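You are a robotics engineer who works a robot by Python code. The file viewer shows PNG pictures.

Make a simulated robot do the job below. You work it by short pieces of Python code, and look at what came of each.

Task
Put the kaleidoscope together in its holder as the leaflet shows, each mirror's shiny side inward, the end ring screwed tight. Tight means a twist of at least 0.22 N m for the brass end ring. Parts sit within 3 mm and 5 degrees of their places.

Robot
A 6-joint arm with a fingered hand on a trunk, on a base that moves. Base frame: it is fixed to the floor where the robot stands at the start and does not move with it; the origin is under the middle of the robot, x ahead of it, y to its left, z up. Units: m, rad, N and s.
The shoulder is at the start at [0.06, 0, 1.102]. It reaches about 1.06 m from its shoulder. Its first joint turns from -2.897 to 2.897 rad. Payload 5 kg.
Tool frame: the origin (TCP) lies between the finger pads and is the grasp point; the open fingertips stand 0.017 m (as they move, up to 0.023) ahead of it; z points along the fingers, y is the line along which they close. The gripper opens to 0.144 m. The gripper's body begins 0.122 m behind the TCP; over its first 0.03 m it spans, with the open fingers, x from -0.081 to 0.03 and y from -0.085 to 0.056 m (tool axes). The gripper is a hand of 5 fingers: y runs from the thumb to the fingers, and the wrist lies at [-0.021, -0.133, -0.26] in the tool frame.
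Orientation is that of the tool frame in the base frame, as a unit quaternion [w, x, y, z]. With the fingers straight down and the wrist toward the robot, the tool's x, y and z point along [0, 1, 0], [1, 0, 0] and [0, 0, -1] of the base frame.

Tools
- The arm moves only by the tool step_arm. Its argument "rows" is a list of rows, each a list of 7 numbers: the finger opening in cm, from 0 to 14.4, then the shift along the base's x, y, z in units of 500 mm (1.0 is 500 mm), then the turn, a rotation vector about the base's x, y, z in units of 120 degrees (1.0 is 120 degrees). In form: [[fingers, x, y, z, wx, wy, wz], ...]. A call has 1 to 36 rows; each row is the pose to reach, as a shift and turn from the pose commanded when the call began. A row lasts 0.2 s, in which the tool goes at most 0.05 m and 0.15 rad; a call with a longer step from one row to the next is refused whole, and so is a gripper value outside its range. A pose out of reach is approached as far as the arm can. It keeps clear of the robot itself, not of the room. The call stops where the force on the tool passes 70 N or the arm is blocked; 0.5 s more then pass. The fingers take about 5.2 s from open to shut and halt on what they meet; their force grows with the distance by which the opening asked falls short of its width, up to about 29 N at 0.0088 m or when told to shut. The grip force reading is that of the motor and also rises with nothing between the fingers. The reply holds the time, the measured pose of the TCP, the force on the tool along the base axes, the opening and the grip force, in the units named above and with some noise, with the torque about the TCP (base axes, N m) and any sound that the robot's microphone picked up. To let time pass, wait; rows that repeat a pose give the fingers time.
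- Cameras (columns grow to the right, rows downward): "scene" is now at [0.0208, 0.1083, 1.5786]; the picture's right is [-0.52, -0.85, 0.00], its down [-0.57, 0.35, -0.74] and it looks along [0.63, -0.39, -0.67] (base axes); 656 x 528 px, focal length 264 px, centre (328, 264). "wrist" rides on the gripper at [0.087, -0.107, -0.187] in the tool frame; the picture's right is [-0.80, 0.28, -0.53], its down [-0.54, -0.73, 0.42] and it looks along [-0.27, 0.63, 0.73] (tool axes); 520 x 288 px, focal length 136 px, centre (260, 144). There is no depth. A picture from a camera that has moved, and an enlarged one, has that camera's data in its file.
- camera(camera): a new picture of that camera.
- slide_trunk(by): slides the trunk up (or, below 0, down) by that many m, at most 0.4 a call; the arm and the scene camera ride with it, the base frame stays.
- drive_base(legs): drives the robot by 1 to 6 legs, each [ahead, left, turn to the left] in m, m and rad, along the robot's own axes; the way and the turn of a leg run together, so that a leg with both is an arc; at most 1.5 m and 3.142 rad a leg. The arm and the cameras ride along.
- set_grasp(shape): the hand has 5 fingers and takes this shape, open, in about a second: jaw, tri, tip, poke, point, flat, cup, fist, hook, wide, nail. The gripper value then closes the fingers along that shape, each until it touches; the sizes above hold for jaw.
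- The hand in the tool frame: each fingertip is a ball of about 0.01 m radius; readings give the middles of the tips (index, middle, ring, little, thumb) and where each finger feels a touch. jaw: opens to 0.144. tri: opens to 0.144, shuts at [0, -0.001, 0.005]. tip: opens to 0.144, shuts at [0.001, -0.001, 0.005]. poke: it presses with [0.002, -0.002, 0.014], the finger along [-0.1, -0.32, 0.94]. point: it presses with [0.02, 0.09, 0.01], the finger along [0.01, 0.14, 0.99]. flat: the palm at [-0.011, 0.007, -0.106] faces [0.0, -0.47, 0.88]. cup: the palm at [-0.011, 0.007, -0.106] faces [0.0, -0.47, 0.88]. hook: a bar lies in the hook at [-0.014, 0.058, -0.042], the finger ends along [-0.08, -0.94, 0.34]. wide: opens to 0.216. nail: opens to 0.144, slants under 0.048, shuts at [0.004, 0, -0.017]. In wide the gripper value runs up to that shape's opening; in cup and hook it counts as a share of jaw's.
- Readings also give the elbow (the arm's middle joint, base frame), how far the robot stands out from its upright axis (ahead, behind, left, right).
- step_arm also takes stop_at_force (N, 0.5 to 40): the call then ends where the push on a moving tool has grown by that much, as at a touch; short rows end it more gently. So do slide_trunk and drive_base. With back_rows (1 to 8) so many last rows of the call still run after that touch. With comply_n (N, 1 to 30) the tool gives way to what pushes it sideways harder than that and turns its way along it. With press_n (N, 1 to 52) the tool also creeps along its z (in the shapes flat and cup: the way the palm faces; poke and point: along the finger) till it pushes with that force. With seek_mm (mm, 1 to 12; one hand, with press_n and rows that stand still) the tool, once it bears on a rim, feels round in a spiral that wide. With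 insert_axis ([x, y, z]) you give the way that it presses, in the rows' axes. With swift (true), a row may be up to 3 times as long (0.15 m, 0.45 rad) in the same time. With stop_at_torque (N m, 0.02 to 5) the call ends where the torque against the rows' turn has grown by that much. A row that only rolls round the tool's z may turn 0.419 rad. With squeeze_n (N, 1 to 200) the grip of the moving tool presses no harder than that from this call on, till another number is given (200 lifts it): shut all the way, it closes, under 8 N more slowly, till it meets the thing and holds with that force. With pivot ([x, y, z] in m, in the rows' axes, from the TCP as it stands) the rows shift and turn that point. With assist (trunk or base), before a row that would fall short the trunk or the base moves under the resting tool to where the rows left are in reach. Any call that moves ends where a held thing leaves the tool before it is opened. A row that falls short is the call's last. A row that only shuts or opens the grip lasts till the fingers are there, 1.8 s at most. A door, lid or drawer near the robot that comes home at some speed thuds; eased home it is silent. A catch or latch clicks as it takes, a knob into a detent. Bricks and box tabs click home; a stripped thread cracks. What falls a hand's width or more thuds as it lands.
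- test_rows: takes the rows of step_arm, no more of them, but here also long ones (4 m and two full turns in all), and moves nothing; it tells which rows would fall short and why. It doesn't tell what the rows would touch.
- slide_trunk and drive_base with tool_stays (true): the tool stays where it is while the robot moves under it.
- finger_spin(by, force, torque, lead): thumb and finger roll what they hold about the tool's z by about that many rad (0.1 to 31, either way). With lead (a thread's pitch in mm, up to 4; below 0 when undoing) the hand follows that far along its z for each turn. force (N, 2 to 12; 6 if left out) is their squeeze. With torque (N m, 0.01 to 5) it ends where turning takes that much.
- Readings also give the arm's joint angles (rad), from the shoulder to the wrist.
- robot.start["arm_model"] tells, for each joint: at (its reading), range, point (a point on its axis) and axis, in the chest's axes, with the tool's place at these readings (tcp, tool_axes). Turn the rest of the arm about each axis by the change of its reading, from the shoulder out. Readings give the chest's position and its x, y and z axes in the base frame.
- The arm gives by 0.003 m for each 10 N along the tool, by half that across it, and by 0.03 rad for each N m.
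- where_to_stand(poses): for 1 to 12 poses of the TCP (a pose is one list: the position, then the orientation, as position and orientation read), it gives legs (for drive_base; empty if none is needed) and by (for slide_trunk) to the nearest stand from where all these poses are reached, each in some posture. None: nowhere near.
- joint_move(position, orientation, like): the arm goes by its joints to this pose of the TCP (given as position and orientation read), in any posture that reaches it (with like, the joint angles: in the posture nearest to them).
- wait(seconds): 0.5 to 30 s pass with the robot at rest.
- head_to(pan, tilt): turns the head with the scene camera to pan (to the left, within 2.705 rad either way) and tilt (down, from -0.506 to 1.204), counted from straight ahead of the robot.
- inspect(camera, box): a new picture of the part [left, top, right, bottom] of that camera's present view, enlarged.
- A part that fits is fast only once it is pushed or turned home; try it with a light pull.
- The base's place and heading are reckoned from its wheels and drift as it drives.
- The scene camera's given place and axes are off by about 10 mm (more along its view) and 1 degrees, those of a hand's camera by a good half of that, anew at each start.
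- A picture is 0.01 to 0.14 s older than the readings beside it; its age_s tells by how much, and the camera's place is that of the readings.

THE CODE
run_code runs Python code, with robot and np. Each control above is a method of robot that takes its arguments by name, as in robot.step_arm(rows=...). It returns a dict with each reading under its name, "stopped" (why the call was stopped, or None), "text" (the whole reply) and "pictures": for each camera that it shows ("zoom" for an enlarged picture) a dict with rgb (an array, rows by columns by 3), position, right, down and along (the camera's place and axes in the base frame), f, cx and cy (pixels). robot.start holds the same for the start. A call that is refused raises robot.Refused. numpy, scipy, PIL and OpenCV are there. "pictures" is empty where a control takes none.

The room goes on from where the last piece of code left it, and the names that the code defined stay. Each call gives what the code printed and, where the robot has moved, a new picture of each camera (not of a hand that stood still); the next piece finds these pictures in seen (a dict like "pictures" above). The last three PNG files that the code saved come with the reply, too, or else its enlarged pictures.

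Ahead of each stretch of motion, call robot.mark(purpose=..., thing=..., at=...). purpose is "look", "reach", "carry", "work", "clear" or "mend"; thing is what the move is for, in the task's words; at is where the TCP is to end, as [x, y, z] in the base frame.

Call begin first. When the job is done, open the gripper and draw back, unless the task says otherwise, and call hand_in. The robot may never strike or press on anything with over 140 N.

Request:
begin()

```text
The code runs in /workdir/runs/start0.
time_s: 0.0
position: [0.354, 0.3627, 1.1628]
orientation: [0.001, 0.707, 0.708, 0.0]
force: [0.1, -0.4, 0.6]
torque: [0.0, -0.01, -0.03]
finger_gap: 0.1436
grip_force: 0.1
shape: jaw
fingertips: [[0.0094, 0.0808, 0.0043], [-0.0161, 0.0811, 0.006], [-0.0387, 0.0827, -0.0004], [-0.0604, 0.08, -0.0267], [0.0001, -0.083, 0.0025]]
joint angles: [-1.133, -0.208, 0.0, 1.95, -1.026, 1.386, 0.925]
elbow: [0.0412, -0.029, 1.4556]
trunk travel left (down, up): [-0.511, 0.079]
robot x, y, heading: [-0.0014, -0.0008, 0.003]
stands out: [0.461, 0.319, 0.469, 0.319]
chest position: [-0.0002, 0.0021, 1.1016]
chest axes: [[1.0, 0.0, -0.0001], [0.0, 1.0, -0.0011], [0.0001, 0.0011, 1.0]]
head pan, tilt: [-0.548, 0.738]
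at 0 s; pictures: scene, wrist
```

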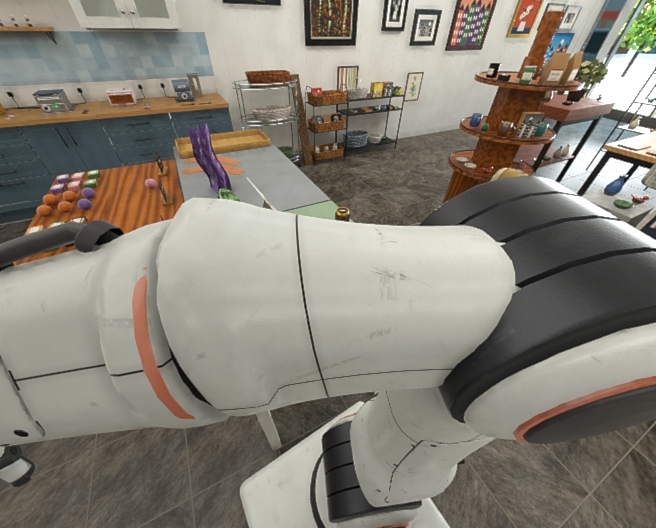

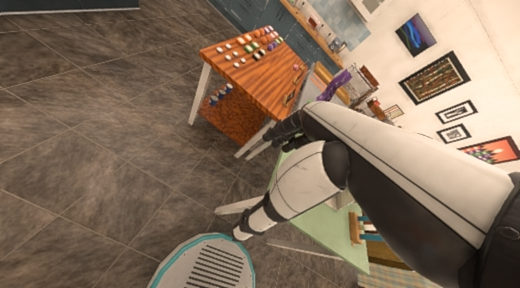

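```python
s=robot.start
for k,v in s.items():
    if k not in('pictures','text'): print(k,v)
for c,p in s['pictures'].items():
    print(c,{k:v for k,v in p.items() if k!='rgb'})
r=robot.inspect(camera='wrist',box=[260,130,400,288])
r=robot.inspect(camera='scene',box=[220,150,400,260])
```

```text
stopped None
time_s 0.0
position [0.354, 0.3627, 1.1628]
orientation [0.001, 0.707, 0.708, 0.0]
force [0.1, -0.4, 0.6]
torque [0.0, -0.01, -0.03]
finger_gap 0.1436
grip_force 0.1
shape jaw
fingertips [[0.0094, 0.0808, 0.0043], [-0.0161, 0.0811, 0.006], [-0.0387, 0.0827, -0.0004], [-0.0604, 0.08, -0.0267], [0.0001, -0.083, 0.0025]]
joint angles [-1.133, -0.208, 0.0, 1.95, -1.026, 1.386, 0.925]
elbow [0.0412, -0.029, 1.4556]
trunk travel left (down, up) [-0.511, 0.079]
robot x, y, heading [-0.0014, -0.0008, 0.003]
stands out [0.461, 0.319, 0.469, 0.319]
chest position [-0.0002, 0.0021, 1.1016]
chest axes [[1.0, 0.0, -0.0001], [0.0, 1.0, -0.0011], [0.0001, 0.0011, 1.0]]
head pan, tilt [-0.548, 0.738]
arm_model {'at': [-1.13307, -0.20752, 0.0, 1.95023, -1.02643, 1.38579, 0.9245], 'range': [[-2.86234, 2.86234], [-1.46608, 2.05949], [0.0, 0.0], [0.03491, 2.56563], [-2.86234, 2.86234], [-2.86234, 2.86234], [-3.00197, 3.00197]], 'point': [[0.0599, -0.001, -0.1714], [0.0599, -0.0012, 0.0002], [0.0506, -0.0212, 0.1041], [0.0452, -0.033, 0.3544], [0.1029, 0.0902, 0.3707], [0.2194, 0.3393, 0.3232], [0.2615, 0.3393, 0.2673]], 'axis': [[0.0001, 0.0011, -1.0], [-0.9057, 0.4239, 0.0004], [0.0, 0.0, 0.0], [-0.9057, 0.4239, 0.0004], [0.4176, 0.8926, -0.1701], [-0.251, 0.5225, -0.8149], [0.6019, 0.001, -0.7986]], 'slides': [False, False, False, False, False, False, False], 'tcp': [0.3528, 0.3609, 0.063], 'tool_axes': [[0.0, 1.0, 0.0012], [1.0, 0.0, 0.0001], [0.0001, 0.0012, -1.0]]}
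scene {'position': array([0.0208, 0.1083, 1.5786]), 'right': array([-0.5212, -0.8535,  0.001 ]), 'down': array([-0.5745,  0.3499, -0.7399]), 'along': array([ 0.6312, -0.3862, -0.6727]), 'f': 263.8, 'cx': 328.0, 'cy': 264.0, 'age_s': 0.048}
wrist {'position': array([0.2459, 0.45  , 1.3498]), 'right': array([ 0.2834, -0.7963,  0.5345]), 'down': array([-0.726 , -0.5423, -0.4229]), 'along': array([ 0.6266, -0.2682, -0.7318]), 'f': 135.9, 'cx': 260.0, 'cy': 144.0, 'age_s': 0.05}
at 0 s; pictures: 002_zoom.png, 003_zoom.png
```

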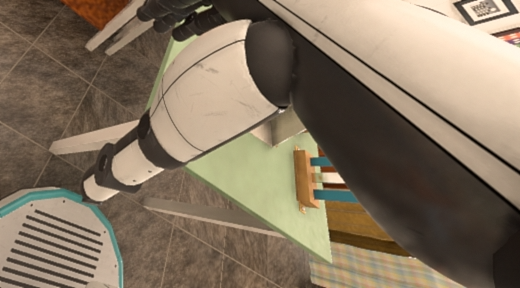

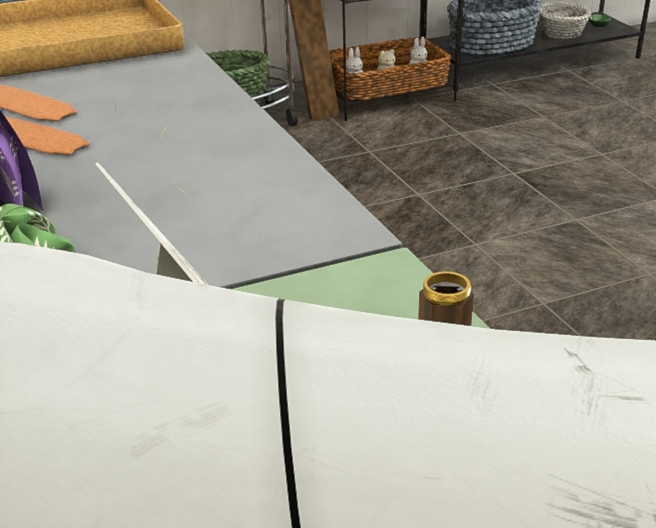

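```python
import numpy as np
from PIL import Image
from scipy.spatial.transform import Rotation as Rot
def ray(p,u,v):
    d=np.array(p['along'])+(u-p['cx'])/p['f']*np.array(p['right'])+(v-p['cy'])/p['f']*np.array(p['down'])
    return np.array(p['position']),d/np.linalg.norm(d)
def atz(p,u,v,z):
    o,d=ray(p,u,v); return o+d*(z-o[2])/d[2]
def proj(p,X):
    d=np.array(X)-p['position']; w=d@p['along']
    return np.array([p['cx']+p['f']*(d@p['right'])/w,p['cy']+p['f']*(d@p['down'])/w]).T
def tri(obs):
    A=np.zeros((3,3));b=np.zeros(3)
    for p,u,v in obs:
        o,d=ray(p,u,v);M=np.eye(3)-np.outer(d,d);A+=M;b+=M@o
    X=np.linalg.solve(A,b)
    return X,[float(np.linalg.norm(np.cross(X-ray(p,u,v)[0],ray(p,u,v)[1]))) for p,u,v in obs]
np.set_printoptions(precision=4,suppress=True)
w=robot.inspect(camera='wrist',box=[260,130,400,288])['pictures']['zoom']
for n,(u,v) in dict(leg1=(52,148),leg2=(145,204)).items(): print(n,atz(w,u,v,0))
for z in (0.7,0.75,0.8,0.85):
    print(z,atz(w,331,262,z),atz(w,148,110,z),atz(w,170,40,z),atz(w,303,180,z))
r=robot.inspect(camera='wrist',box=[320,195,400,245])
```

```text
leg1 [0.4585 0.1134 0.    ]
leg2 [ 0.4035 -0.4854  0.    ]
0.7 [ 0.3935 -0.8591  0.7   ] [0.552  0.0617 0.7   ] [0.8492 0.0451 0.7   ] [ 0.628 -0.746  0.7  ]
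0.75 [ 0.3822 -0.7584  0.75  ] [0.5284 0.0916 0.75  ] [0.8028 0.0763 0.75  ] [ 0.5986 -0.654   0.75  ]
0.8 [ 0.3708 -0.6577  0.8   ] [0.5049 0.1215 0.8   ] [0.7564 0.1074 0.8   ] [ 0.5692 -0.562   0.8   ]
0.85 [ 0.3595 -0.5569  0.85  ] [0.4813 0.1514 0.85  ] [0.71   0.1386 0.85  ] [ 0.5398 -0.4699  0.85  ]
at 0 s; pictures: 004_zoom.png, 005_zoom.png
```

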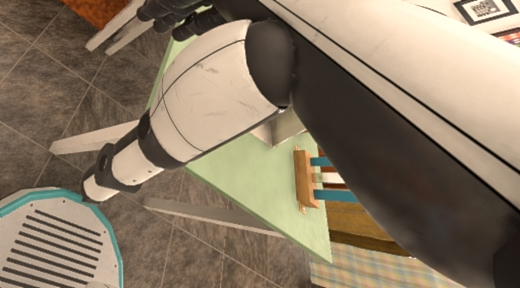

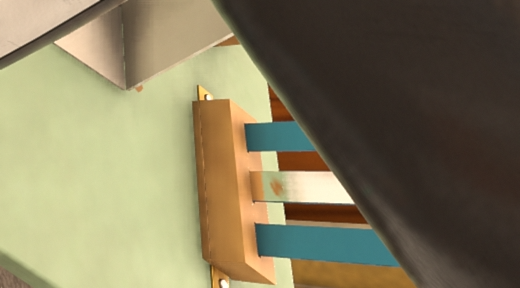

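```python
from scipy.optimize import least_squares
AM=robot.start['arm_model']
q0=np.array(AM['at']);PT=np.array(AM['point']);AX=np.array(AM['axis']);RG=np.array(AM['range'])
T0=np.array(AM['tcp']);R0=np.array(AM['tool_axes']).T
def fk(q,chest=np.array([0,0.002,1.1016]),CR=np.eye(3)):
    R=np.eye(3);t=np.zeros(3);pts=[]
    for i in range(7):
        pts.append(R@PT[i]+t)
        if i==2: continue
        Ri=Rot.from_rotvec(AX[i]/np.linalg.norm(AX[i])*(q[i]-q0[i])).as_matrix()
        ti=PT[i]-Ri@PT[i]
        t=R@ti+t;R=R@Ri
    return CR@(R@T0+t)+chest,CR@R@R0,np.array(pts)@CR.T+chest
IDX=[0,1,3,4,5,6]
def ik(p,R,qi,chest=np.array([0,0.002,1.1016]),CR=np.eye(3)):
    def f(x):
        q=np.zeros(7);q[IDX]=x
        a,b,_=fk(q,chest,CR)
        return np.r_[a-p,0.3*Rot.from_matrix(b@R.T).as_rotvec()]
    x0=np.clip(np.array(qi)[IDX],RG[IDX,0]+1e-4,RG[IDX,1]-1e-4)
    s=least_squares(f,x0,bounds=(RG[IDX,0],RG[IDX,1]))
    q=np.zeros(7);q[IDX]=s.x
    return q,np.linalg.norm(s.fun)
RD=np.array([[0,1,0],[1,0,0],[0,0,-1.]]).T
def Rz(a): return Rot.from_rotvec([0,0,np.radians(a)]).as_matrix()
print(fk(q0)[2])
sc=robot.start['pictures']['scene']
for p,yaw in [((0.354,0.363,1.163),0),((0.5,0.3,1.05),0),((0.55,0.1,1.1),0),((0.55,0.1,1.1),-45),((0.5,-0.1,1.1),0),((0.45,-0.3,1.15),0),((0.45,-0.3,1.15),45),((0.4,-0.4,1.15),45),((0.4,-0.4,1.15),90),((0.2,0.6,1.0),45),((0.45,0.55,0.95),20)]:
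    q,e=ik(np.array(p),Rz(yaw)@RD,q0)
    P=fk(q)[2]
    print(p,yaw,q.round(2),round(e,4),'elbow',P[3].round(2),proj(sc,P[3]).round(),'wrist',P[5].round(2),proj(sc,P[5]).round(),proj(sc,p).round())
for X in [(0.37,-0.58,.83),(0.48,0.15,.83),(0.95,-0.65,.83),(1,0.1,.83)]: print(X,proj(sc,X))
```

```text
[[ 0.0599  0.001   0.9302]
 [ 0.0599  0.0008  1.1018]
 [ 0.0506 -0.0192  1.2057]
 [ 0.0452 -0.031   1.456 ]
 [ 0.1029  0.0922  1.4723]
 [ 0.2194  0.3413  1.4248]
 [ 0.2615  0.3413  1.3689]]
(0.354, 0.363, 1.163) 0 [-1.13 -0.2   0.    1.95 -1.03  1.38  0.93] 0.0 elbow [ 0.05 -0.03  1.46] [511. 313.] wrist [0.22 0.34 1.42] [-242.  418.] [ 64. 402.]
(0.5, 0.3, 1.05) 0 [-0.74 -0.03  0.    2.06 -0.88  0.84  0.94] 0.0 elbow [0.08 0.02 1.46] [403. 306.] wrist [0.37 0.28 1.31] [ 70. 311.] [141. 347.]
(0.55, 0.1, 1.1) 0 [-0.22 -0.21  0.    2.11 -0.41  0.72  0.17] 0.0 elbow [ 0.03 -0.01  1.46] [524. 361.] wrist [0.42 0.08 1.36] [211. 215.] [220. 283.]
(0.55, 0.1, 1.1) -45 [-0.44 -0.05  0.    1.96 -1.05  1.3   1.14] 0.0 elbow [0.08 0.01 1.46] [421. 301.] wrist [0.44 0.18 1.36] [136. 226.] [220. 283.]
(0.5, -0.1, 1.1) 0 [ 0.38 -0.31  0.    2.2   0.16  0.79 -0.8 ] 0.0 elbow [-0.01  0.03  1.45] [549. 482.] wrist [ 0.37 -0.12  1.36] [337. 196.] [301. 266.]
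(0.45, -0.3, 1.15) 0 [ 0.9  -0.1   0.    1.88  0.27  1.18 -1.45] 0.0 elbow [ 0.06 -0.    1.46] [456. 313.] wrist [ 0.32 -0.32  1.41] [448. 153.] [374. 237.]
(0.45, -0.3, 1.15) 45 [ 0.92  0.19  0.    1.56  0.06  1.83 -2.36] 0.0 elbow [ 0.12 -0.08  1.44] [454. 236.] wrist [ 0.37 -0.41  1.41] [456. 137.] [374. 237.]
(0.4, -0.4, 1.15) 45 [ 1.1   0.36  0.    1.33 -0.07  2.04 -2.58] 0.0 elbow [ 0.13 -0.14  1.42] [477. 231.] wrist [ 0.32 -0.51  1.41] [509. 135.] [414. 235.]
(0.4, -0.4, 1.15) 90 [ 0.9   0.39  0.    1.29 -0.41  2.19 -3.  ] 0.0959 elbow [ 0.17 -0.13  1.41] [444. 223.] wrist [ 0.42 -0.46  1.41] [449. 128.] [414. 235.]
(0.2, 0.6, 1.0) 45 [-1.45  0.24  0.    1.87 -0.88  0.71  0.97] 0.0 elbow [0.07 0.12 1.44] [246. 430.] wrist [0.12 0.49 1.26] [-443.  899.] [-106.  684.]
(0.45, 0.55, 0.95) 20 [-1.06  0.46  0.    1.7  -0.94  0.71  1.08] 0.0 elbow [0.15 0.17 1.4 ] [153. 373.] wrist [0.33 0.48 1.21] [-99. 463.] [ 25. 452.]
(0.37, -0.58, 0.83) [435.8612 293.9661]
(0.48, 0.15, 0.83) [234.4447 367.3953]
(0.95, -0.65, 0.83) [358.9326 217.2152]
(1, 0.1, 0.83) [209.7973 261.2877]
at 0 s; pictures: none, as the robot has not moved
```

```python
def segdist(p1,q1,p2,q2):
    # p1: (3,), q1: (N,3)
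    ts=np.linspace(0,1,15)[:,None]; S=p2+(q2-p2)*ts
    D=q1-p1; L=np.linalg.norm(D,axis=1); U=D/L[:,None]
    t=np.clip((S-p1)@U.T,0,L[None,:])
    return np.linalg.norm(S[:,None,:]-(p1+t[:,:,None]*U[None]),axis=2).min(0)
def vis(q,G,cam=sc['position'],chest=np.array([0,0.002,1.1016]),CR=np.eye(3),hand=True):
    p,R,P=fk(q,chest,CR)
    caps=[(P[1],P[3],.065),(P[3],P[3],.08),(P[3],P[4],.062),(P[4],P[5],.06),(P[5],P[6],.055),(P[6],p+R@[-.02,-.02,-.1],.05)]
    ok=np.ones(len(G),bool)
    for a,b,r in caps: ok&=segdist(cam,G,a,b)>r
    return ok.mean()
G=np.array([(x,y,z) for x in np.linspace(.45,.95,6) for y in np.linspace(-.6,.1,8) for z in (.83,1.0)])
res=[]
for x in np.arange(0.05,0.6,0.05):
  for y in np.arange(0.35,0.8,0.05):
    for z in (1.0,1.08,1.16):
      for yaw in (0,30):
        p=np.array([x,y,z]);q,e=ik(p,Rz(yaw)@RD,q0)
        if e<1e-3: res.append((vis(q,G),np.linalg.norm(p-robot.start['position']),p.round(2),yaw,q.round(2)))
print(vis(q0,G))
for r in sorted([r for r in res if r[0]>0.98],key=lambda r:r[1])[:10]: print(r)
```

```text
0.010416666666666666
(np.float64(0.9895833333333334), np.float64(0.24173359303166767), array([0.4 , 0.6 , 1.16]), 0, array([-1.23,  0.5 ,  0.  ,  1.11, -1.1 ,  1.6 ,  0.84]))
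(np.float64(0.9895833333333334), np.float64(0.25136254693171756), array([0.35, 0.6 , 1.08]), 0, array([-1.31,  0.46,  0.  ,  1.36, -1.08,  1.44,  1.1 ]))
(np.float64(0.9895833333333334), np.float64(0.2555056359456674), array([0.4 , 0.6 , 1.08]), 0, array([-1.23,  0.5 ,  0.  ,  1.29, -1.06,  1.4 ,  1.03]))
(np.float64(0.9895833333333334), np.float64(0.2559983007756105), array([0.45, 0.6 , 1.16]), 0, array([-1.15,  0.57,  0.  ,  1.  , -1.07,  1.58,  0.76]))
(np.float64(0.9895833333333334), np.float64(0.2570663922024813), array([0.3 , 0.6 , 1.08]), 0, array([-1.39,  0.42,  0.  ,  1.41, -1.1 ,  1.49,  1.16]))
(np.float64(0.9895833333333334), np.float64(0.26904113068451063), array([0.45, 0.6 , 1.08]), 0, array([-1.15,  0.56,  0.  ,  1.2 , -1.03,  1.38,  0.96]))
(np.float64(0.9895833333333334), np.float64(0.2719984007305924), array([0.25, 0.6 , 1.08]), 0, array([-1.47,  0.4 ,  0.  ,  1.44, -1.12,  1.54,  1.21]))
(np.float64(1.0), np.float64(0.27863081308426735), array([0.5 , 0.6 , 1.16]), 0, array([-1.08,  0.66,  0.  ,  0.86, -1.05,  1.59,  0.67]))
(np.float64(0.9895833333333334), np.float64(0.28290480731157597), array([0.2 , 0.6 , 1.16]), 0, array([-1.56,  0.38,  0.  ,  1.28, -1.21,  1.8 ,  1.05]))
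(np.float64(1.0), np.float64(0.2873414867366004), array([0.35, 0.65, 1.16]), 0, array([-1.33,  0.63,  0.  ,  0.91, -1.17,  1.75,  0.81]))
at 0 s; pictures: none, as the robot has not moved
```

```python
ST={'r':robot.start}
def Rq(q): return Rot.from_quat([q[1],q[2],q[3],q[0]]).as_matrix()
def qR(R):
    q=Rot.from_matrix(R).as_quat(); return [float(q[3]),float(q[0]),float(q[1]),float(q[2])]
def cur(): return np.array(ST['r']['position']),Rq(ST['r']['orientation'])
def show(r,keys=('time_s','stopped','position','orientation','force','torque','finger_gap','grip_force','joint angles')):
    print({k:r.get(k) for k in keys})
def mkrows(wps,g0,step=0.04,astep=0.12):
    p0,R0_=cur(); rows=[]; pa,Ra,ga=p0,R0_,g0
    for w in wps:
        pb,Rb,gb=np.array(w[0],float),w[1],w[2]; st=w[3] if len(w)>3 else step
        rv=Rot.from_matrix(Rb@Ra.T).as_rotvec()
        n=max(1,int(np.ceil(max(np.linalg.norm(pb-pa)/st,np.linalg.norm(rv)/astep))))
        for i in range(1,n+1):
            t=i/n; p=pa+(pb-pa)*t; R=Rot.from_rotvec(rv*t).as_matrix()@Ra
            rows.append([float(ga+(gb-ga)*t)]+list(map(float,(p-p0)/0.5))+list(map(float,Rot.from_matrix(R@R0_.T).as_rotvec()/np.radians(120))))
        pa,Ra,ga=pb,Rb,gb
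    return rows
def do(rows,**k):
    r=robot.step_arm(rows=rows,**k); ST['r']=r; ST['g']=rows[-1][0]; show(r); return r
ST['g']=14.4
robot.mark(purpose='look',thing='leaflet and kaleidoscope parts',at=[0.40,0.63,1.14])
r=do(mkrows([((0.40,0.63,1.14),RD,14.4)],14.4))
```

```text
{'time_s': 2.5, 'stopped': None, 'position': [0.3992, 0.6284, 1.1405], 'orientation': [0.001, 0.707, 0.708, 0.0], 'force': [0.6, -0.4, -0.5], 'torque': [0.02, 0.02, 0.01], 'finger_gap': 0.1438, 'grip_force': 0.1, 'joint angles': [-1.244, 0.585, 0.0, 1.012, -1.107, 1.618, 0.841]}
at 3 s; pictures: scene, wrist
```

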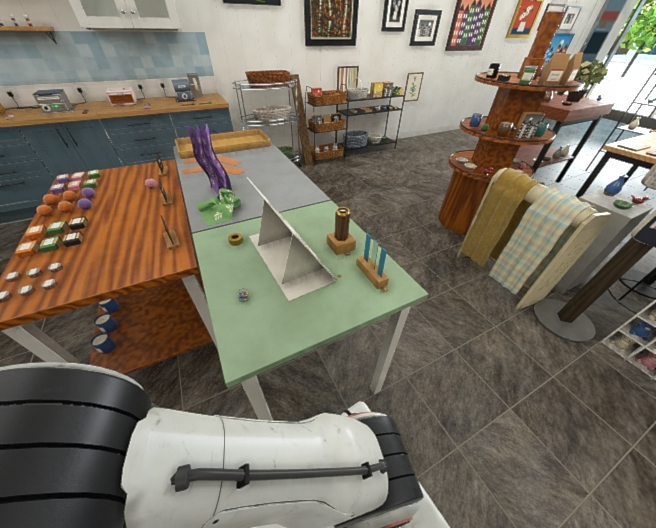

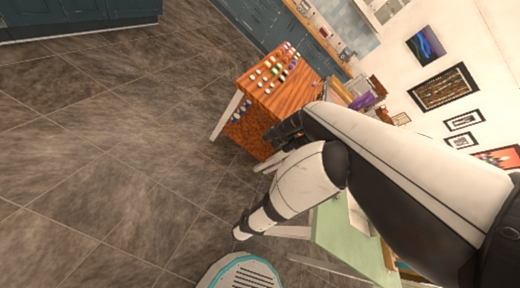

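```python
S1=seen['scene']
def zoom(cam,box,name=None):
    z=robot.inspect(camera=cam,box=[int(round(b)) for b in box])['pictures']['zoom']
    if name: Image.fromarray(z['rgb']).save(name)
    return z
Z1a=zoom('scene',[215,170,415,330],'a.png')
Z1b=zoom('scene',[305,200,415,300],'b.png')
Z1c=zoom('scene',[195,222,300,310],'c.png')
```

```text
at 3 s; pictures: a.png, b.png, c.png
```

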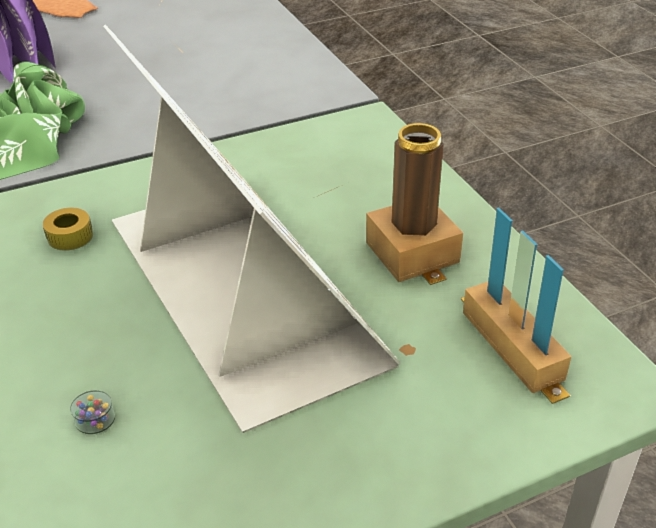

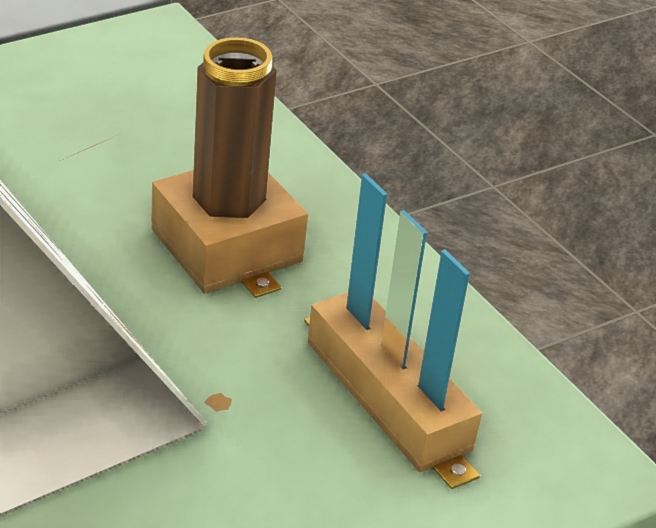

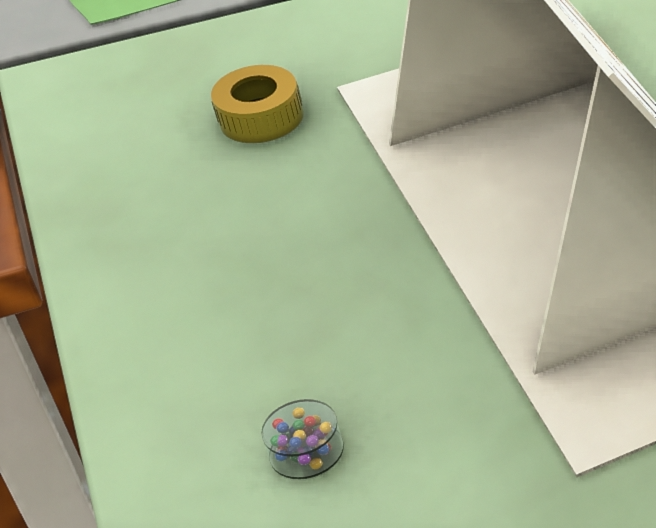

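```python
W1=seen['wrist']
print(tri([(w,331,262),(S1,429,293)]))
for z in (0.8,0.83,0.86):
    print(z)
    for n,(u,v) in dict(nl=(227,381),nr=(429,293),fr=(332,201),fl=(195,233),ring=(235.5,242),cell=(243,298),holder=(341,249),rack=(372,279),lf1=(249,237),lf2=(289,301),lf3=(336,281)).items(): print('  ',n,atz(S1,u,v,z))
for n,(u,v) in dict(leg=(375,394),towel1=(519,308),towel2=(458,256),towel3=(575,290),disc=(545,325),disc2=(590,338),shelf=(455,234),box=(603,346),box2=(656,380)).items(): print(n,atz(S1,u,v,0))
```

```text
(array([ 0.3599, -0.5187,  0.8729]), [0.00599380503736985, 0.005993805037370011])
0.8
   nl [0.4687 0.1835 0.8   ]
   nr [ 0.402  -0.5883  0.8   ]
   fr [ 1.2156 -0.6491  0.8   ]
   fl [1.2973 0.1131 0.8   ]
   ring [ 1.1184 -0.0388  0.8   ]
   cell [0.7555 0.0421 0.8   ]
   holder [ 0.8093 -0.4445  0.8   ]
   rack [ 0.5787 -0.4454  0.8   ]
   lf1 [ 1.1238 -0.1078  0.8   ]
   lf2 [ 0.6502 -0.1024  0.8   ]
   lf3 [ 0.6463 -0.3121  0.8   ]
0.83
   nl [0.4514 0.1807 0.83  ]
   nr [ 0.3873 -0.5614  0.83  ]
   fr [ 1.1696 -0.6199  0.83  ]
   fl [1.2481 0.1129 0.83  ]
   ring [ 1.0761 -0.033   0.83  ]
   cell [0.7272 0.0447 0.83  ]
   holder [ 0.7789 -0.4231  0.83  ]
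   rack [ 0.5572 -0.424   0.83  ]
   lf1 [ 1.0813 -0.0994  0.83  ]
   lf2 [ 0.626  -0.0942  0.83  ]
   lf3 [ 0.6222 -0.2958  0.83  ]
0.86
   nl [0.4342 0.1778 0.86  ]
   nr [ 0.3726 -0.5345  0.86  ]
   fr [ 1.1235 -0.5906  0.86  ]
   fl [1.199  0.1128 0.86  ]
   ring [ 1.0338 -0.0273  0.86  ]
   cell [0.6989 0.0474 0.86  ]
   holder [ 0.7486 -0.4018  0.86  ]
   rack [ 0.5357 -0.4026  0.86  ]
   lf1 [ 1.0388 -0.091   0.86  ]
   lf2 [ 0.6018 -0.086   0.86  ]
   lf3 [ 0.5981 -0.2796  0.86  ]
leg [ 0.4093 -0.4487  0.    ]
towel1 [ 0.3348 -1.7711 -0.    ]
towel2 [ 0.9738 -1.88    0.    ]
towel3 [ 0.2047 -2.3352  0.    ]
disc [ 0.1514 -1.7805  0.    ]
disc2 [-0.0647 -1.9335  0.    ]
shelf [ 1.2186 -2.1412  0.    ]
box [-0.1381 -1.9379  0.    ]
box2 [-0.4064 -1.9431  0.    ]
at 3 s; pictures: none, as the robot has not moved
```

```python
robot.mark(purpose='look',thing='leaflet',at=[-0.23,-0.49,1.14])
r=robot.drive_base(legs=[[-0.04,-0.50,0],[0,-0.44*1.492,1.492]]); ST['r']=r
print(r['text'])
```

```text
time_s: 9.0
position: [-0.2272, -0.4763, 1.141]
orientation: [0.001, 0.042, 0.999, 0.001]
force: [-0.1, -0.7, 0.7]
torque: [0.03, 0.04, 0.0]
finger_gap: 0.1438
grip_force: 0.0
shape: jaw
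fingertips: [[0.0094, 0.0808, 0.0043], [-0.0161, 0.0811, 0.006], [-0.0387, 0.0827, -0.0004], [-0.0615, 0.0801, -0.0276], [0.0001, -0.083, 0.0025]]
joint angles: [-1.246, 0.588, 0.0, 1.012, -1.108, 1.618, 0.843]
elbow: [0.1614, -0.7769, 1.3769]
trunk travel left (down, up): [-0.511, 0.079]
robot x, y, heading: [0.3684, -0.9287, 1.486]
stands out: [0.506, 0.319, 0.735, 0.319]
chest position: [0.3638, -0.9285, 1.1019]
chest axes: [[0.0859, 0.9963, -0.0003], [-0.9963, 0.0859, -0.0015], [-0.0015, 0.0004, 1.0]]
head pan, tilt: [-0.548, 0.738]
cut short: leg 2
at 9 s; pictures: scene, wrist
```

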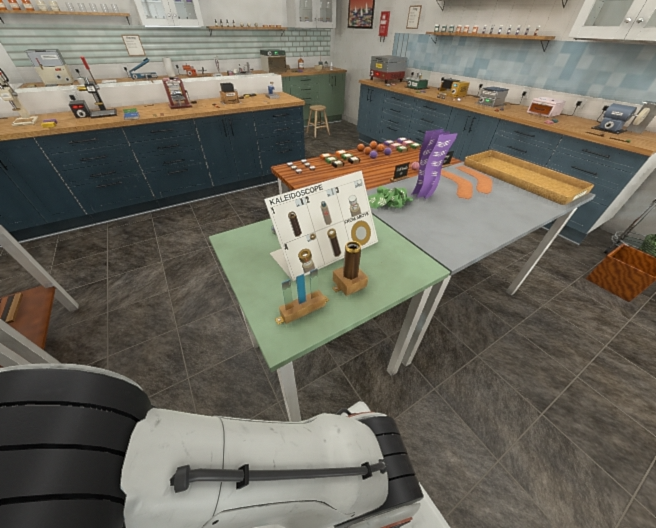

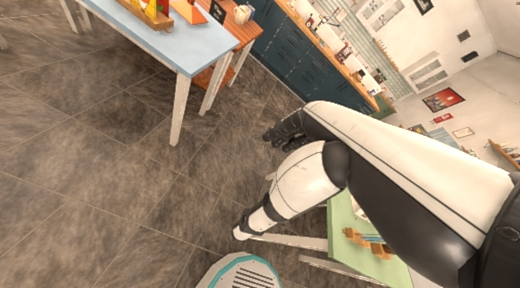

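```python
print(r['stopped'],[k for k in r])
S2=seen['scene'];W2=seen['wrist']
Z2a=zoom('scene',[255,168,395,280],'a.png')
Z2b=zoom('scene',[262,180,342,244],'b.png')
Z2c=zoom('scene',[305,170,400,250],'c.png')
```

```text
None ['stopped', 'text', 'time_s', 'position', 'orientation', 'force', 'torque', 'finger_gap', 'grip_force', 'shape', 'fingertips', 'joint angles', 'elbow', 'trunk travel left (down, up)', 'robot x, y, heading', 'stands out', 'chest position', 'chest axes', 'head pan, tilt', 'cut short', 'pictures']
at 9 s; pictures: a.png, b.png, c.png
```

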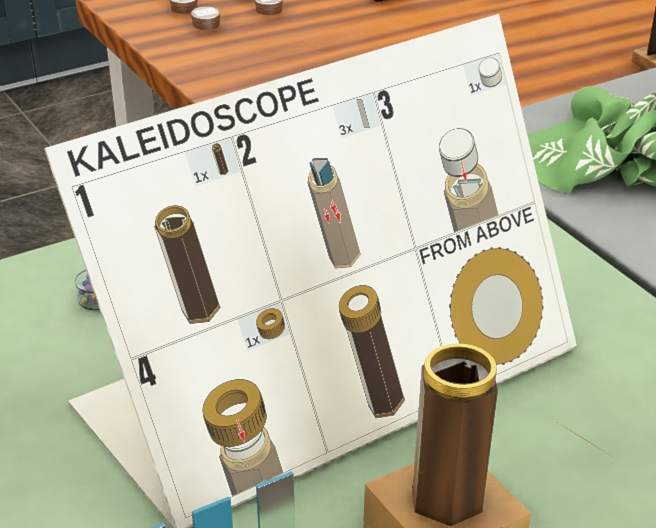

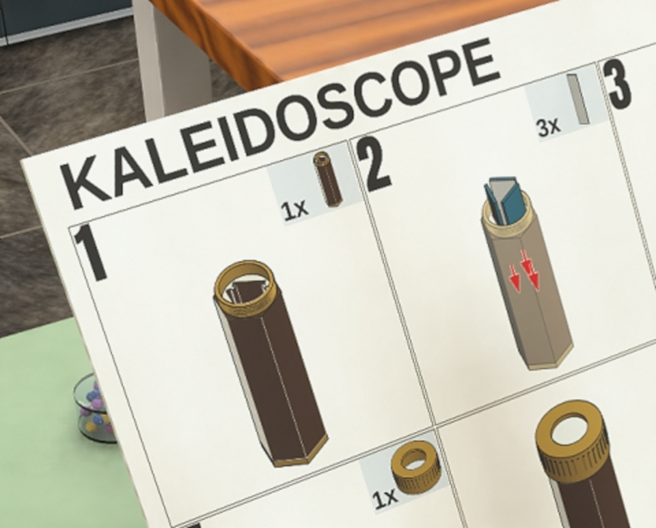

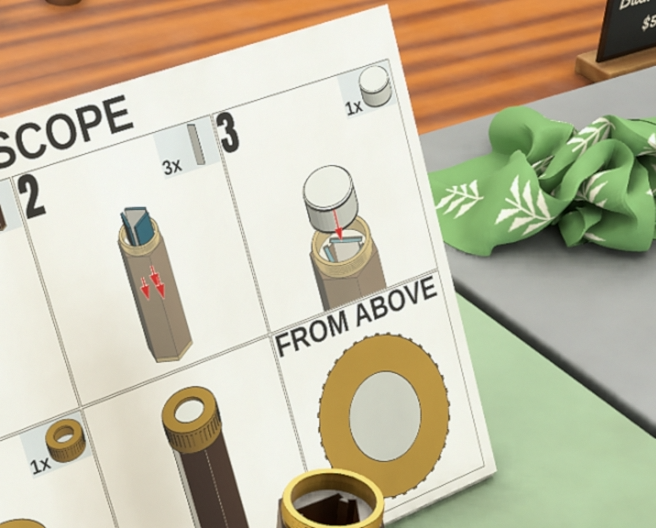

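```python
def zc(cam,u,v,wd,name=None):
    asp=528/656 if cam=='scene' else 288/520
    return zoom(cam,[u-wd/2,v-wd*asp/2,u+wd/2,v+wd*asp/2],name)
Z2t=zc('scene',353,249,36,'a.png')
Z2r=zc('scene',302,298,80,'b.png')
Z2h=zc('scene',351,269,80,'c.png')
```

```text
at 9 s; pictures: a.png, b.png, c.png
```

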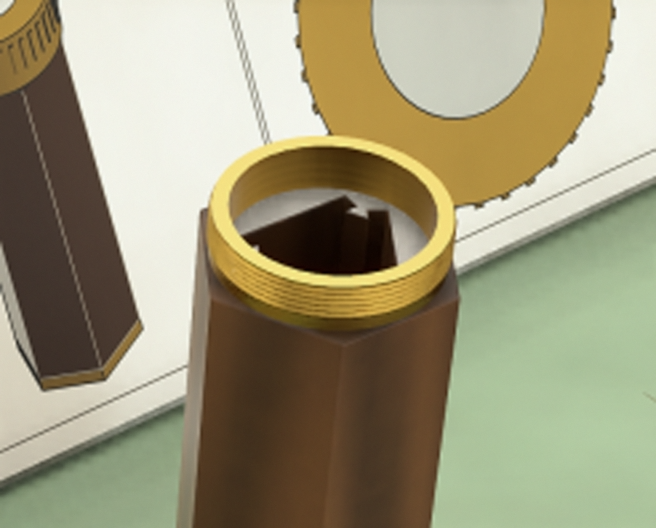

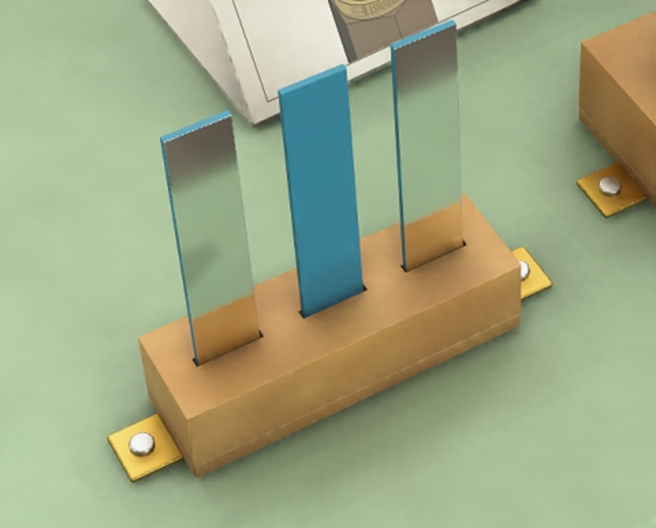

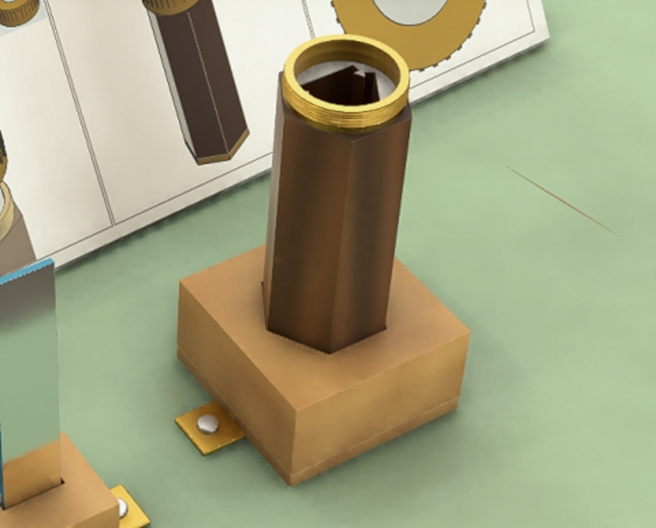

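```python
_=zc('scene',292,215,22,'a.png')
_=zc('scene',354,207,30,'b.png')
_=zc('scene',306,259,40,'c.png')
```

```text
at 9 s; pictures: a.png, b.png, c.png
```

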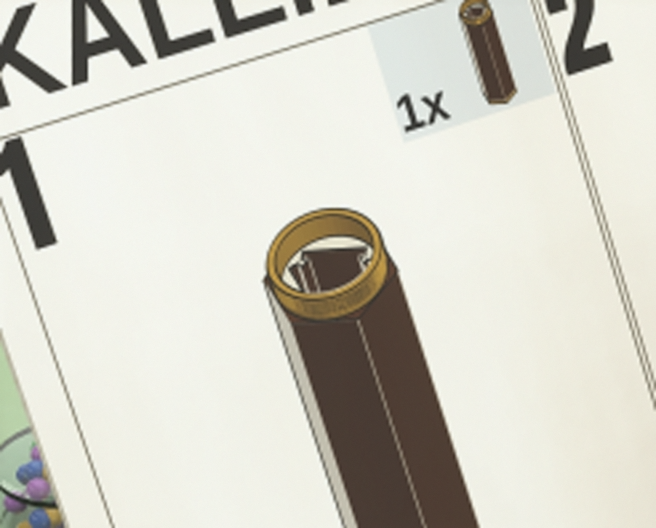

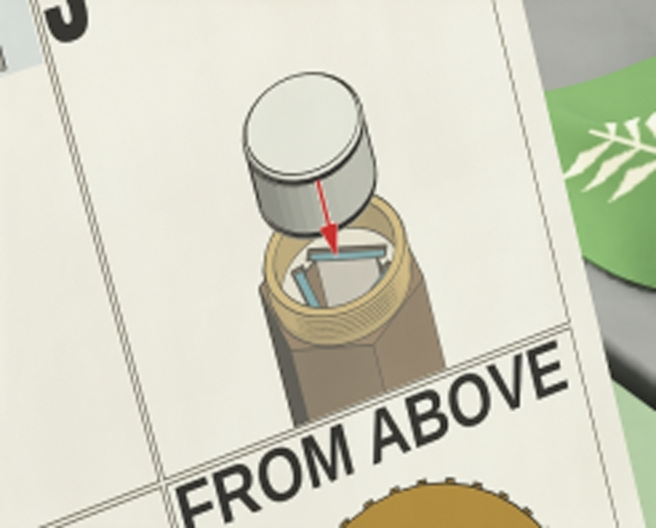

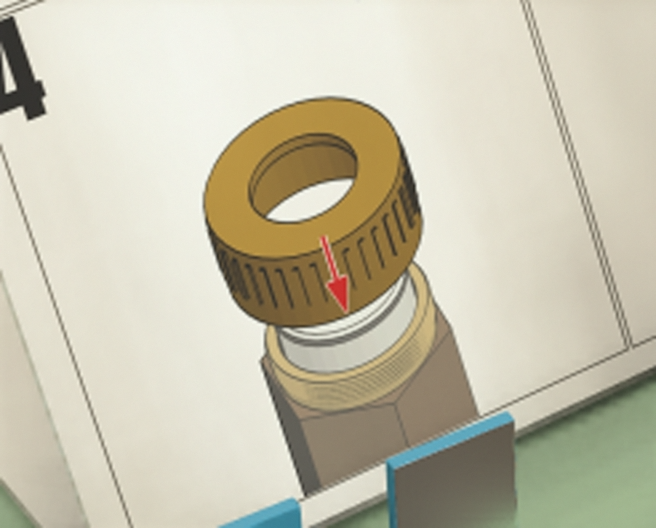

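```python
C={'rscrew':[(Z1b,458,469),(Z2r,141,443)],'hscrew':[(Z1b,262,282),(Z2h,207,423)],'collar':[(Z1b,237.5,55),(Z2h,346.5,69)],
'A-':[(Z1b,468,275),(Z2r,162,139)],'A+':[(Z1b,443,251),(Z2r,230,114)],'B-':[(Z1b,426,234),(Z2r,280,91)],'B+':[(Z1b,402,211),(Z2r,345,67)],'C-':[(Z1b,385,195),(Z2r,392,46)],'C+':[(Z1b,363,174),(Z2r,455,22)],
'nr':[(S1,429,293),(S2,270,367)],'fr':[(S1,332,201),(S2,451,271)],'nl':[(S1,227,381),(S2,209,237)],
'lftopfar':[(Z1a,106,26),(Z2a,499,15)],'lfbot':[(Z1b,205,424),(Z2r,255,124)],'racktop':[(Z1b,482,412),(Z2r,187,417)],'holdtop':[(Z1b,308,214),(Z2h,296,409)],'cell':[(Z1a,93,412),(Z2a,91,291)]}
for k,o in C.items():
    X,e=tri(o);print(k,X,round(e[0],4))
print({k:v for k,v in S2.items() if k!='rgb'})
```

```text
rscrew [ 0.444  -0.3946  0.8813] 0.0127
hscrew [ 0.6752 -0.3925  0.8791] 0.0119
collar [ 0.734  -0.3976  1.0501] 0.0087
A- [ 0.4713 -0.3935  1.0328] 0.0099
A+ [ 0.4974 -0.3959  1.0321] 0.0102
B- [ 0.5166 -0.3974  1.0326] 0.0095
B+ [ 0.543  -0.3997  1.0321] 0.0101
C- [ 0.5624 -0.4008  1.0322] 0.0098
C+ [ 0.5889 -0.4032  1.0317] 0.0099
nr [ 0.3492 -0.5182  0.8787] 0.0136
fr [ 1.0986 -0.5793  0.8665] 0.0082
nl [0.4036 0.1718 0.8904] 0.0117
lftopfar [ 0.9948 -0.1308  1.1427] 0.0073
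lfbot [ 0.5677 -0.271   0.8818] 0.0117
racktop [ 0.455  -0.4178  0.9141] 0.0122
holdtop [ 0.6847 -0.4386  0.9212] 0.0111
cell [0.658  0.0439 0.898 ] 0.0124
{'position': array([ 0.2583, -0.8972,  1.5785]), 'right': array([ 0.8055, -0.5926,  0.0014]), 'down': array([-0.3978, -0.5425, -0.7399]), 'along': array([ 0.4393,  0.5955, -0.6727]), 'f': 263.8, 'cx': 328.0, 'cy': 264.0, 'age_s': 0.031}
at 9 s; pictures: none, as the robot has not moved
```

```python
import cv2
def rect(p,c,z,half=0.03,n=600,gamma=1.0):
    xs=np.linspace(c[0]-half,c[0]+half,n);ys=np.linspace(c[1]+half,c[1]-half,n)
    X,Y=np.meshgrid(xs,ys);P=np.stack([X.ravel(),Y.ravel(),np.full(X.size,z)],1)
    uv=proj(p,P).astype(np.float32)-0.5
    im=cv2.remap(p['rgb'],uv[:,0].reshape(n,n),uv[:,1].reshape(n,n),cv2.INTER_CUBIC)
    return (255*(im/255.)**gamma).astype(np.uint8)
Tc=atz(Z2h,346.5,69,1.05);print(Tc)
a,b=atz(Z2t,247,235,1.036),atz(Z2t,349,195,1.036);print(a-Tc,b-Tc,np.degrees(np.arctan2(*(b-a)[1::-1])))
a,b=atz(Z2h,268,329,0.92),atz(Z2h,330,353,0.92);c=atz(Z2h,386,328,0.92);print(np.degrees(np.arctan2(*(b-a)[1::-1])),np.degrees(np.arctan2(*(c-b)[1::-1])))
a,b=atz(Z2r,162,139,1.032),atz(Z2r,455,22,1.032);print(a,b,np.degrees(np.arctan2(*(b-a)[1::-1])))
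Image.fromarray(np.hstack([rect(Z2t,Tc,1.05,gamma=.7),rect(Z2t,Tc,1.036,gamma=.7)])).save('a.png')
def chest():
    r=ST['r'];return np.array(r['chest position']),np.array(r['chest axes']).T
def RY(a): # tool down, tool y along world heading a (deg)
    return Rz(a)@RD
ch,CR=chest()
for name,p in [('rack',(0.53,-0.40,1.025)),('over',(Tc[0],Tc[1],1.19)),('in',(Tc[0],Tc[1],1.07))]:
    print(name)
    for sgn in (1,-1):
        qi=np.array([0.4,0,0,1.9,0,1.0,-0.4])
        for a in range(60,60+sgn*151,sgn*30):
            q,e=ik(np.array(p),RY(a),qi,ch,CR);qi=q
            print('  ',a,q.round(2),round(e,4),vis(q,np.array([Tc,p]),S2['position'],ch,CR))
```

```text
[ 0.7227 -0.4049  1.05  ]
[-0.0086  0.0154 -0.014 ] [ 0.017   0.0131 -0.014 ] -5.068884341415545
-65.50393506802389 -5.3983938972748495
[ 0.4615 -0.3995  1.032 ] [ 0.5776 -0.4109  1.032 ] -5.611860790970083
rack
   60 [ 0.23 -0.15  0.    2.25 -0.43  0.49  0.32] 0.0 0.5
   90 [ 0.41 -0.09  0.    2.19  0.44  0.62 -1.09] 0.0 0.5
   120 [ 0.51  0.07  0.    2.02  0.48  1.05 -1.84] 0.0 0.5
   150 [ 0.51  0.25  0.    1.79  0.26  1.48 -2.35] 0.0 0.5
   180 [ 0.45  0.42  0.    1.56 -0.05  1.87 -2.83] 0.0 0.5
   210 [ 0.29  0.44  0.    1.51 -0.3   1.94 -3.  ] 0.0658 0.0
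   60 [ 0.23 -0.15  0.    2.25 -0.43  0.49  0.32] 0.0 0.5
   30 [ 0.06 -0.07  0.    2.17 -0.99  0.89  1.16] 0.0 0.0
   0 [-0.03  0.09  0.    1.99 -1.1   1.34  1.47] 0.0 0.0
   -30 [-0.02  0.27  0.    1.76 -1.11  1.75  1.66] 0.0 0.0
   -60 [ 0.04  0.44  0.    1.53 -1.1   2.11  1.82] 0.0 0.0
   -90 [ 0.14  0.55  0.    1.36 -1.03  2.38  2.03] 0.0 0.0
over
   60 [ 0.65  0.01  0.    1.67 -0.09  0.97 -0.54] 0.0 0.0
   90 [ 0.76  0.14  0.    1.52  0.18  1.28 -1.36] 0.0 0.0
   120 [ 0.8   0.34  0.    1.26  0.1   1.75 -1.99] 0.0 1.0
   150 [ 0.77  0.59  0.    0.89 -0.23  2.33 -2.65] 0.0 1.0
   180 [ 0.67  0.57  0.    0.94 -0.42  2.41 -3.  ] 0.068 0.0
   210 [ 0.49  0.41  0.    1.2  -0.49  2.12 -3.  ] 0.1765 0.0
   60 [ 0.65  0.01  0.    1.67 -0.09  0.97 -0.54] 0.0 0.0
   30 [ 0.49  0.    0.    1.68 -0.64  1.05  0.33] 0.0 0.0
   0 [ 0.37  0.12  0.    1.54 -1.03  1.45  0.83] 0.0 0.0
   -30 [ 0.33  0.32  0.    1.29 -1.28  1.96  1.04] 0.0 0.0
   -60 [ 0.35  0.57  0.    0.93 -1.66  2.63  0.95] 0.0 0.0
   -90 [ 0.42  0.58  0.    0.93 -1.67  2.86  1.22] 0.0443 0.0
in
   60 [ 0.65  0.06  0.    1.9   0.08  0.64 -0.54] 0.0 0.0
   90 [ 0.76  0.18  0.    1.76  0.38  0.99 -1.46] 0.0 0.0
   120 [ 0.8   0.37  0.    1.51  0.26  1.45 -2.05] 0.0 1.0
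   150 [ 0.77  0.57  0.    1.21 -0.03  1.95 -2.6 ] 0.0 1.0
   180 [ 0.67  0.66  0.    1.07 -0.32  2.2  -3.  ] 0.0408 0.0
   210 [ 0.49  0.52  0.    1.3  -0.45  1.95 -3.  ] 0.1466 0.0
   60 [ 0.65  0.06  0.    1.9   0.08  0.64 -0.54] 0.0 0.0
   30 [ 0.49  0.06  0.    1.91 -0.67  0.74  0.58] 0.0 0.0
   0 [ 0.37  0.17  0.    1.78 -1.02  1.17  1.12] 0.0 0.0
   -30 [ 0.33  0.35  0.    1.54 -1.15  1.65  1.35] 0.0 0.0
   -60 [ 0.35  0.56  0.    1.24 -1.27  2.15  1.45] 0.0 0.0
   -90 [ 0.42  0.76  0.    0.92 -1.52  2.75  1.38] 0.0 0.0
at 9 s; pictures: a.png
```

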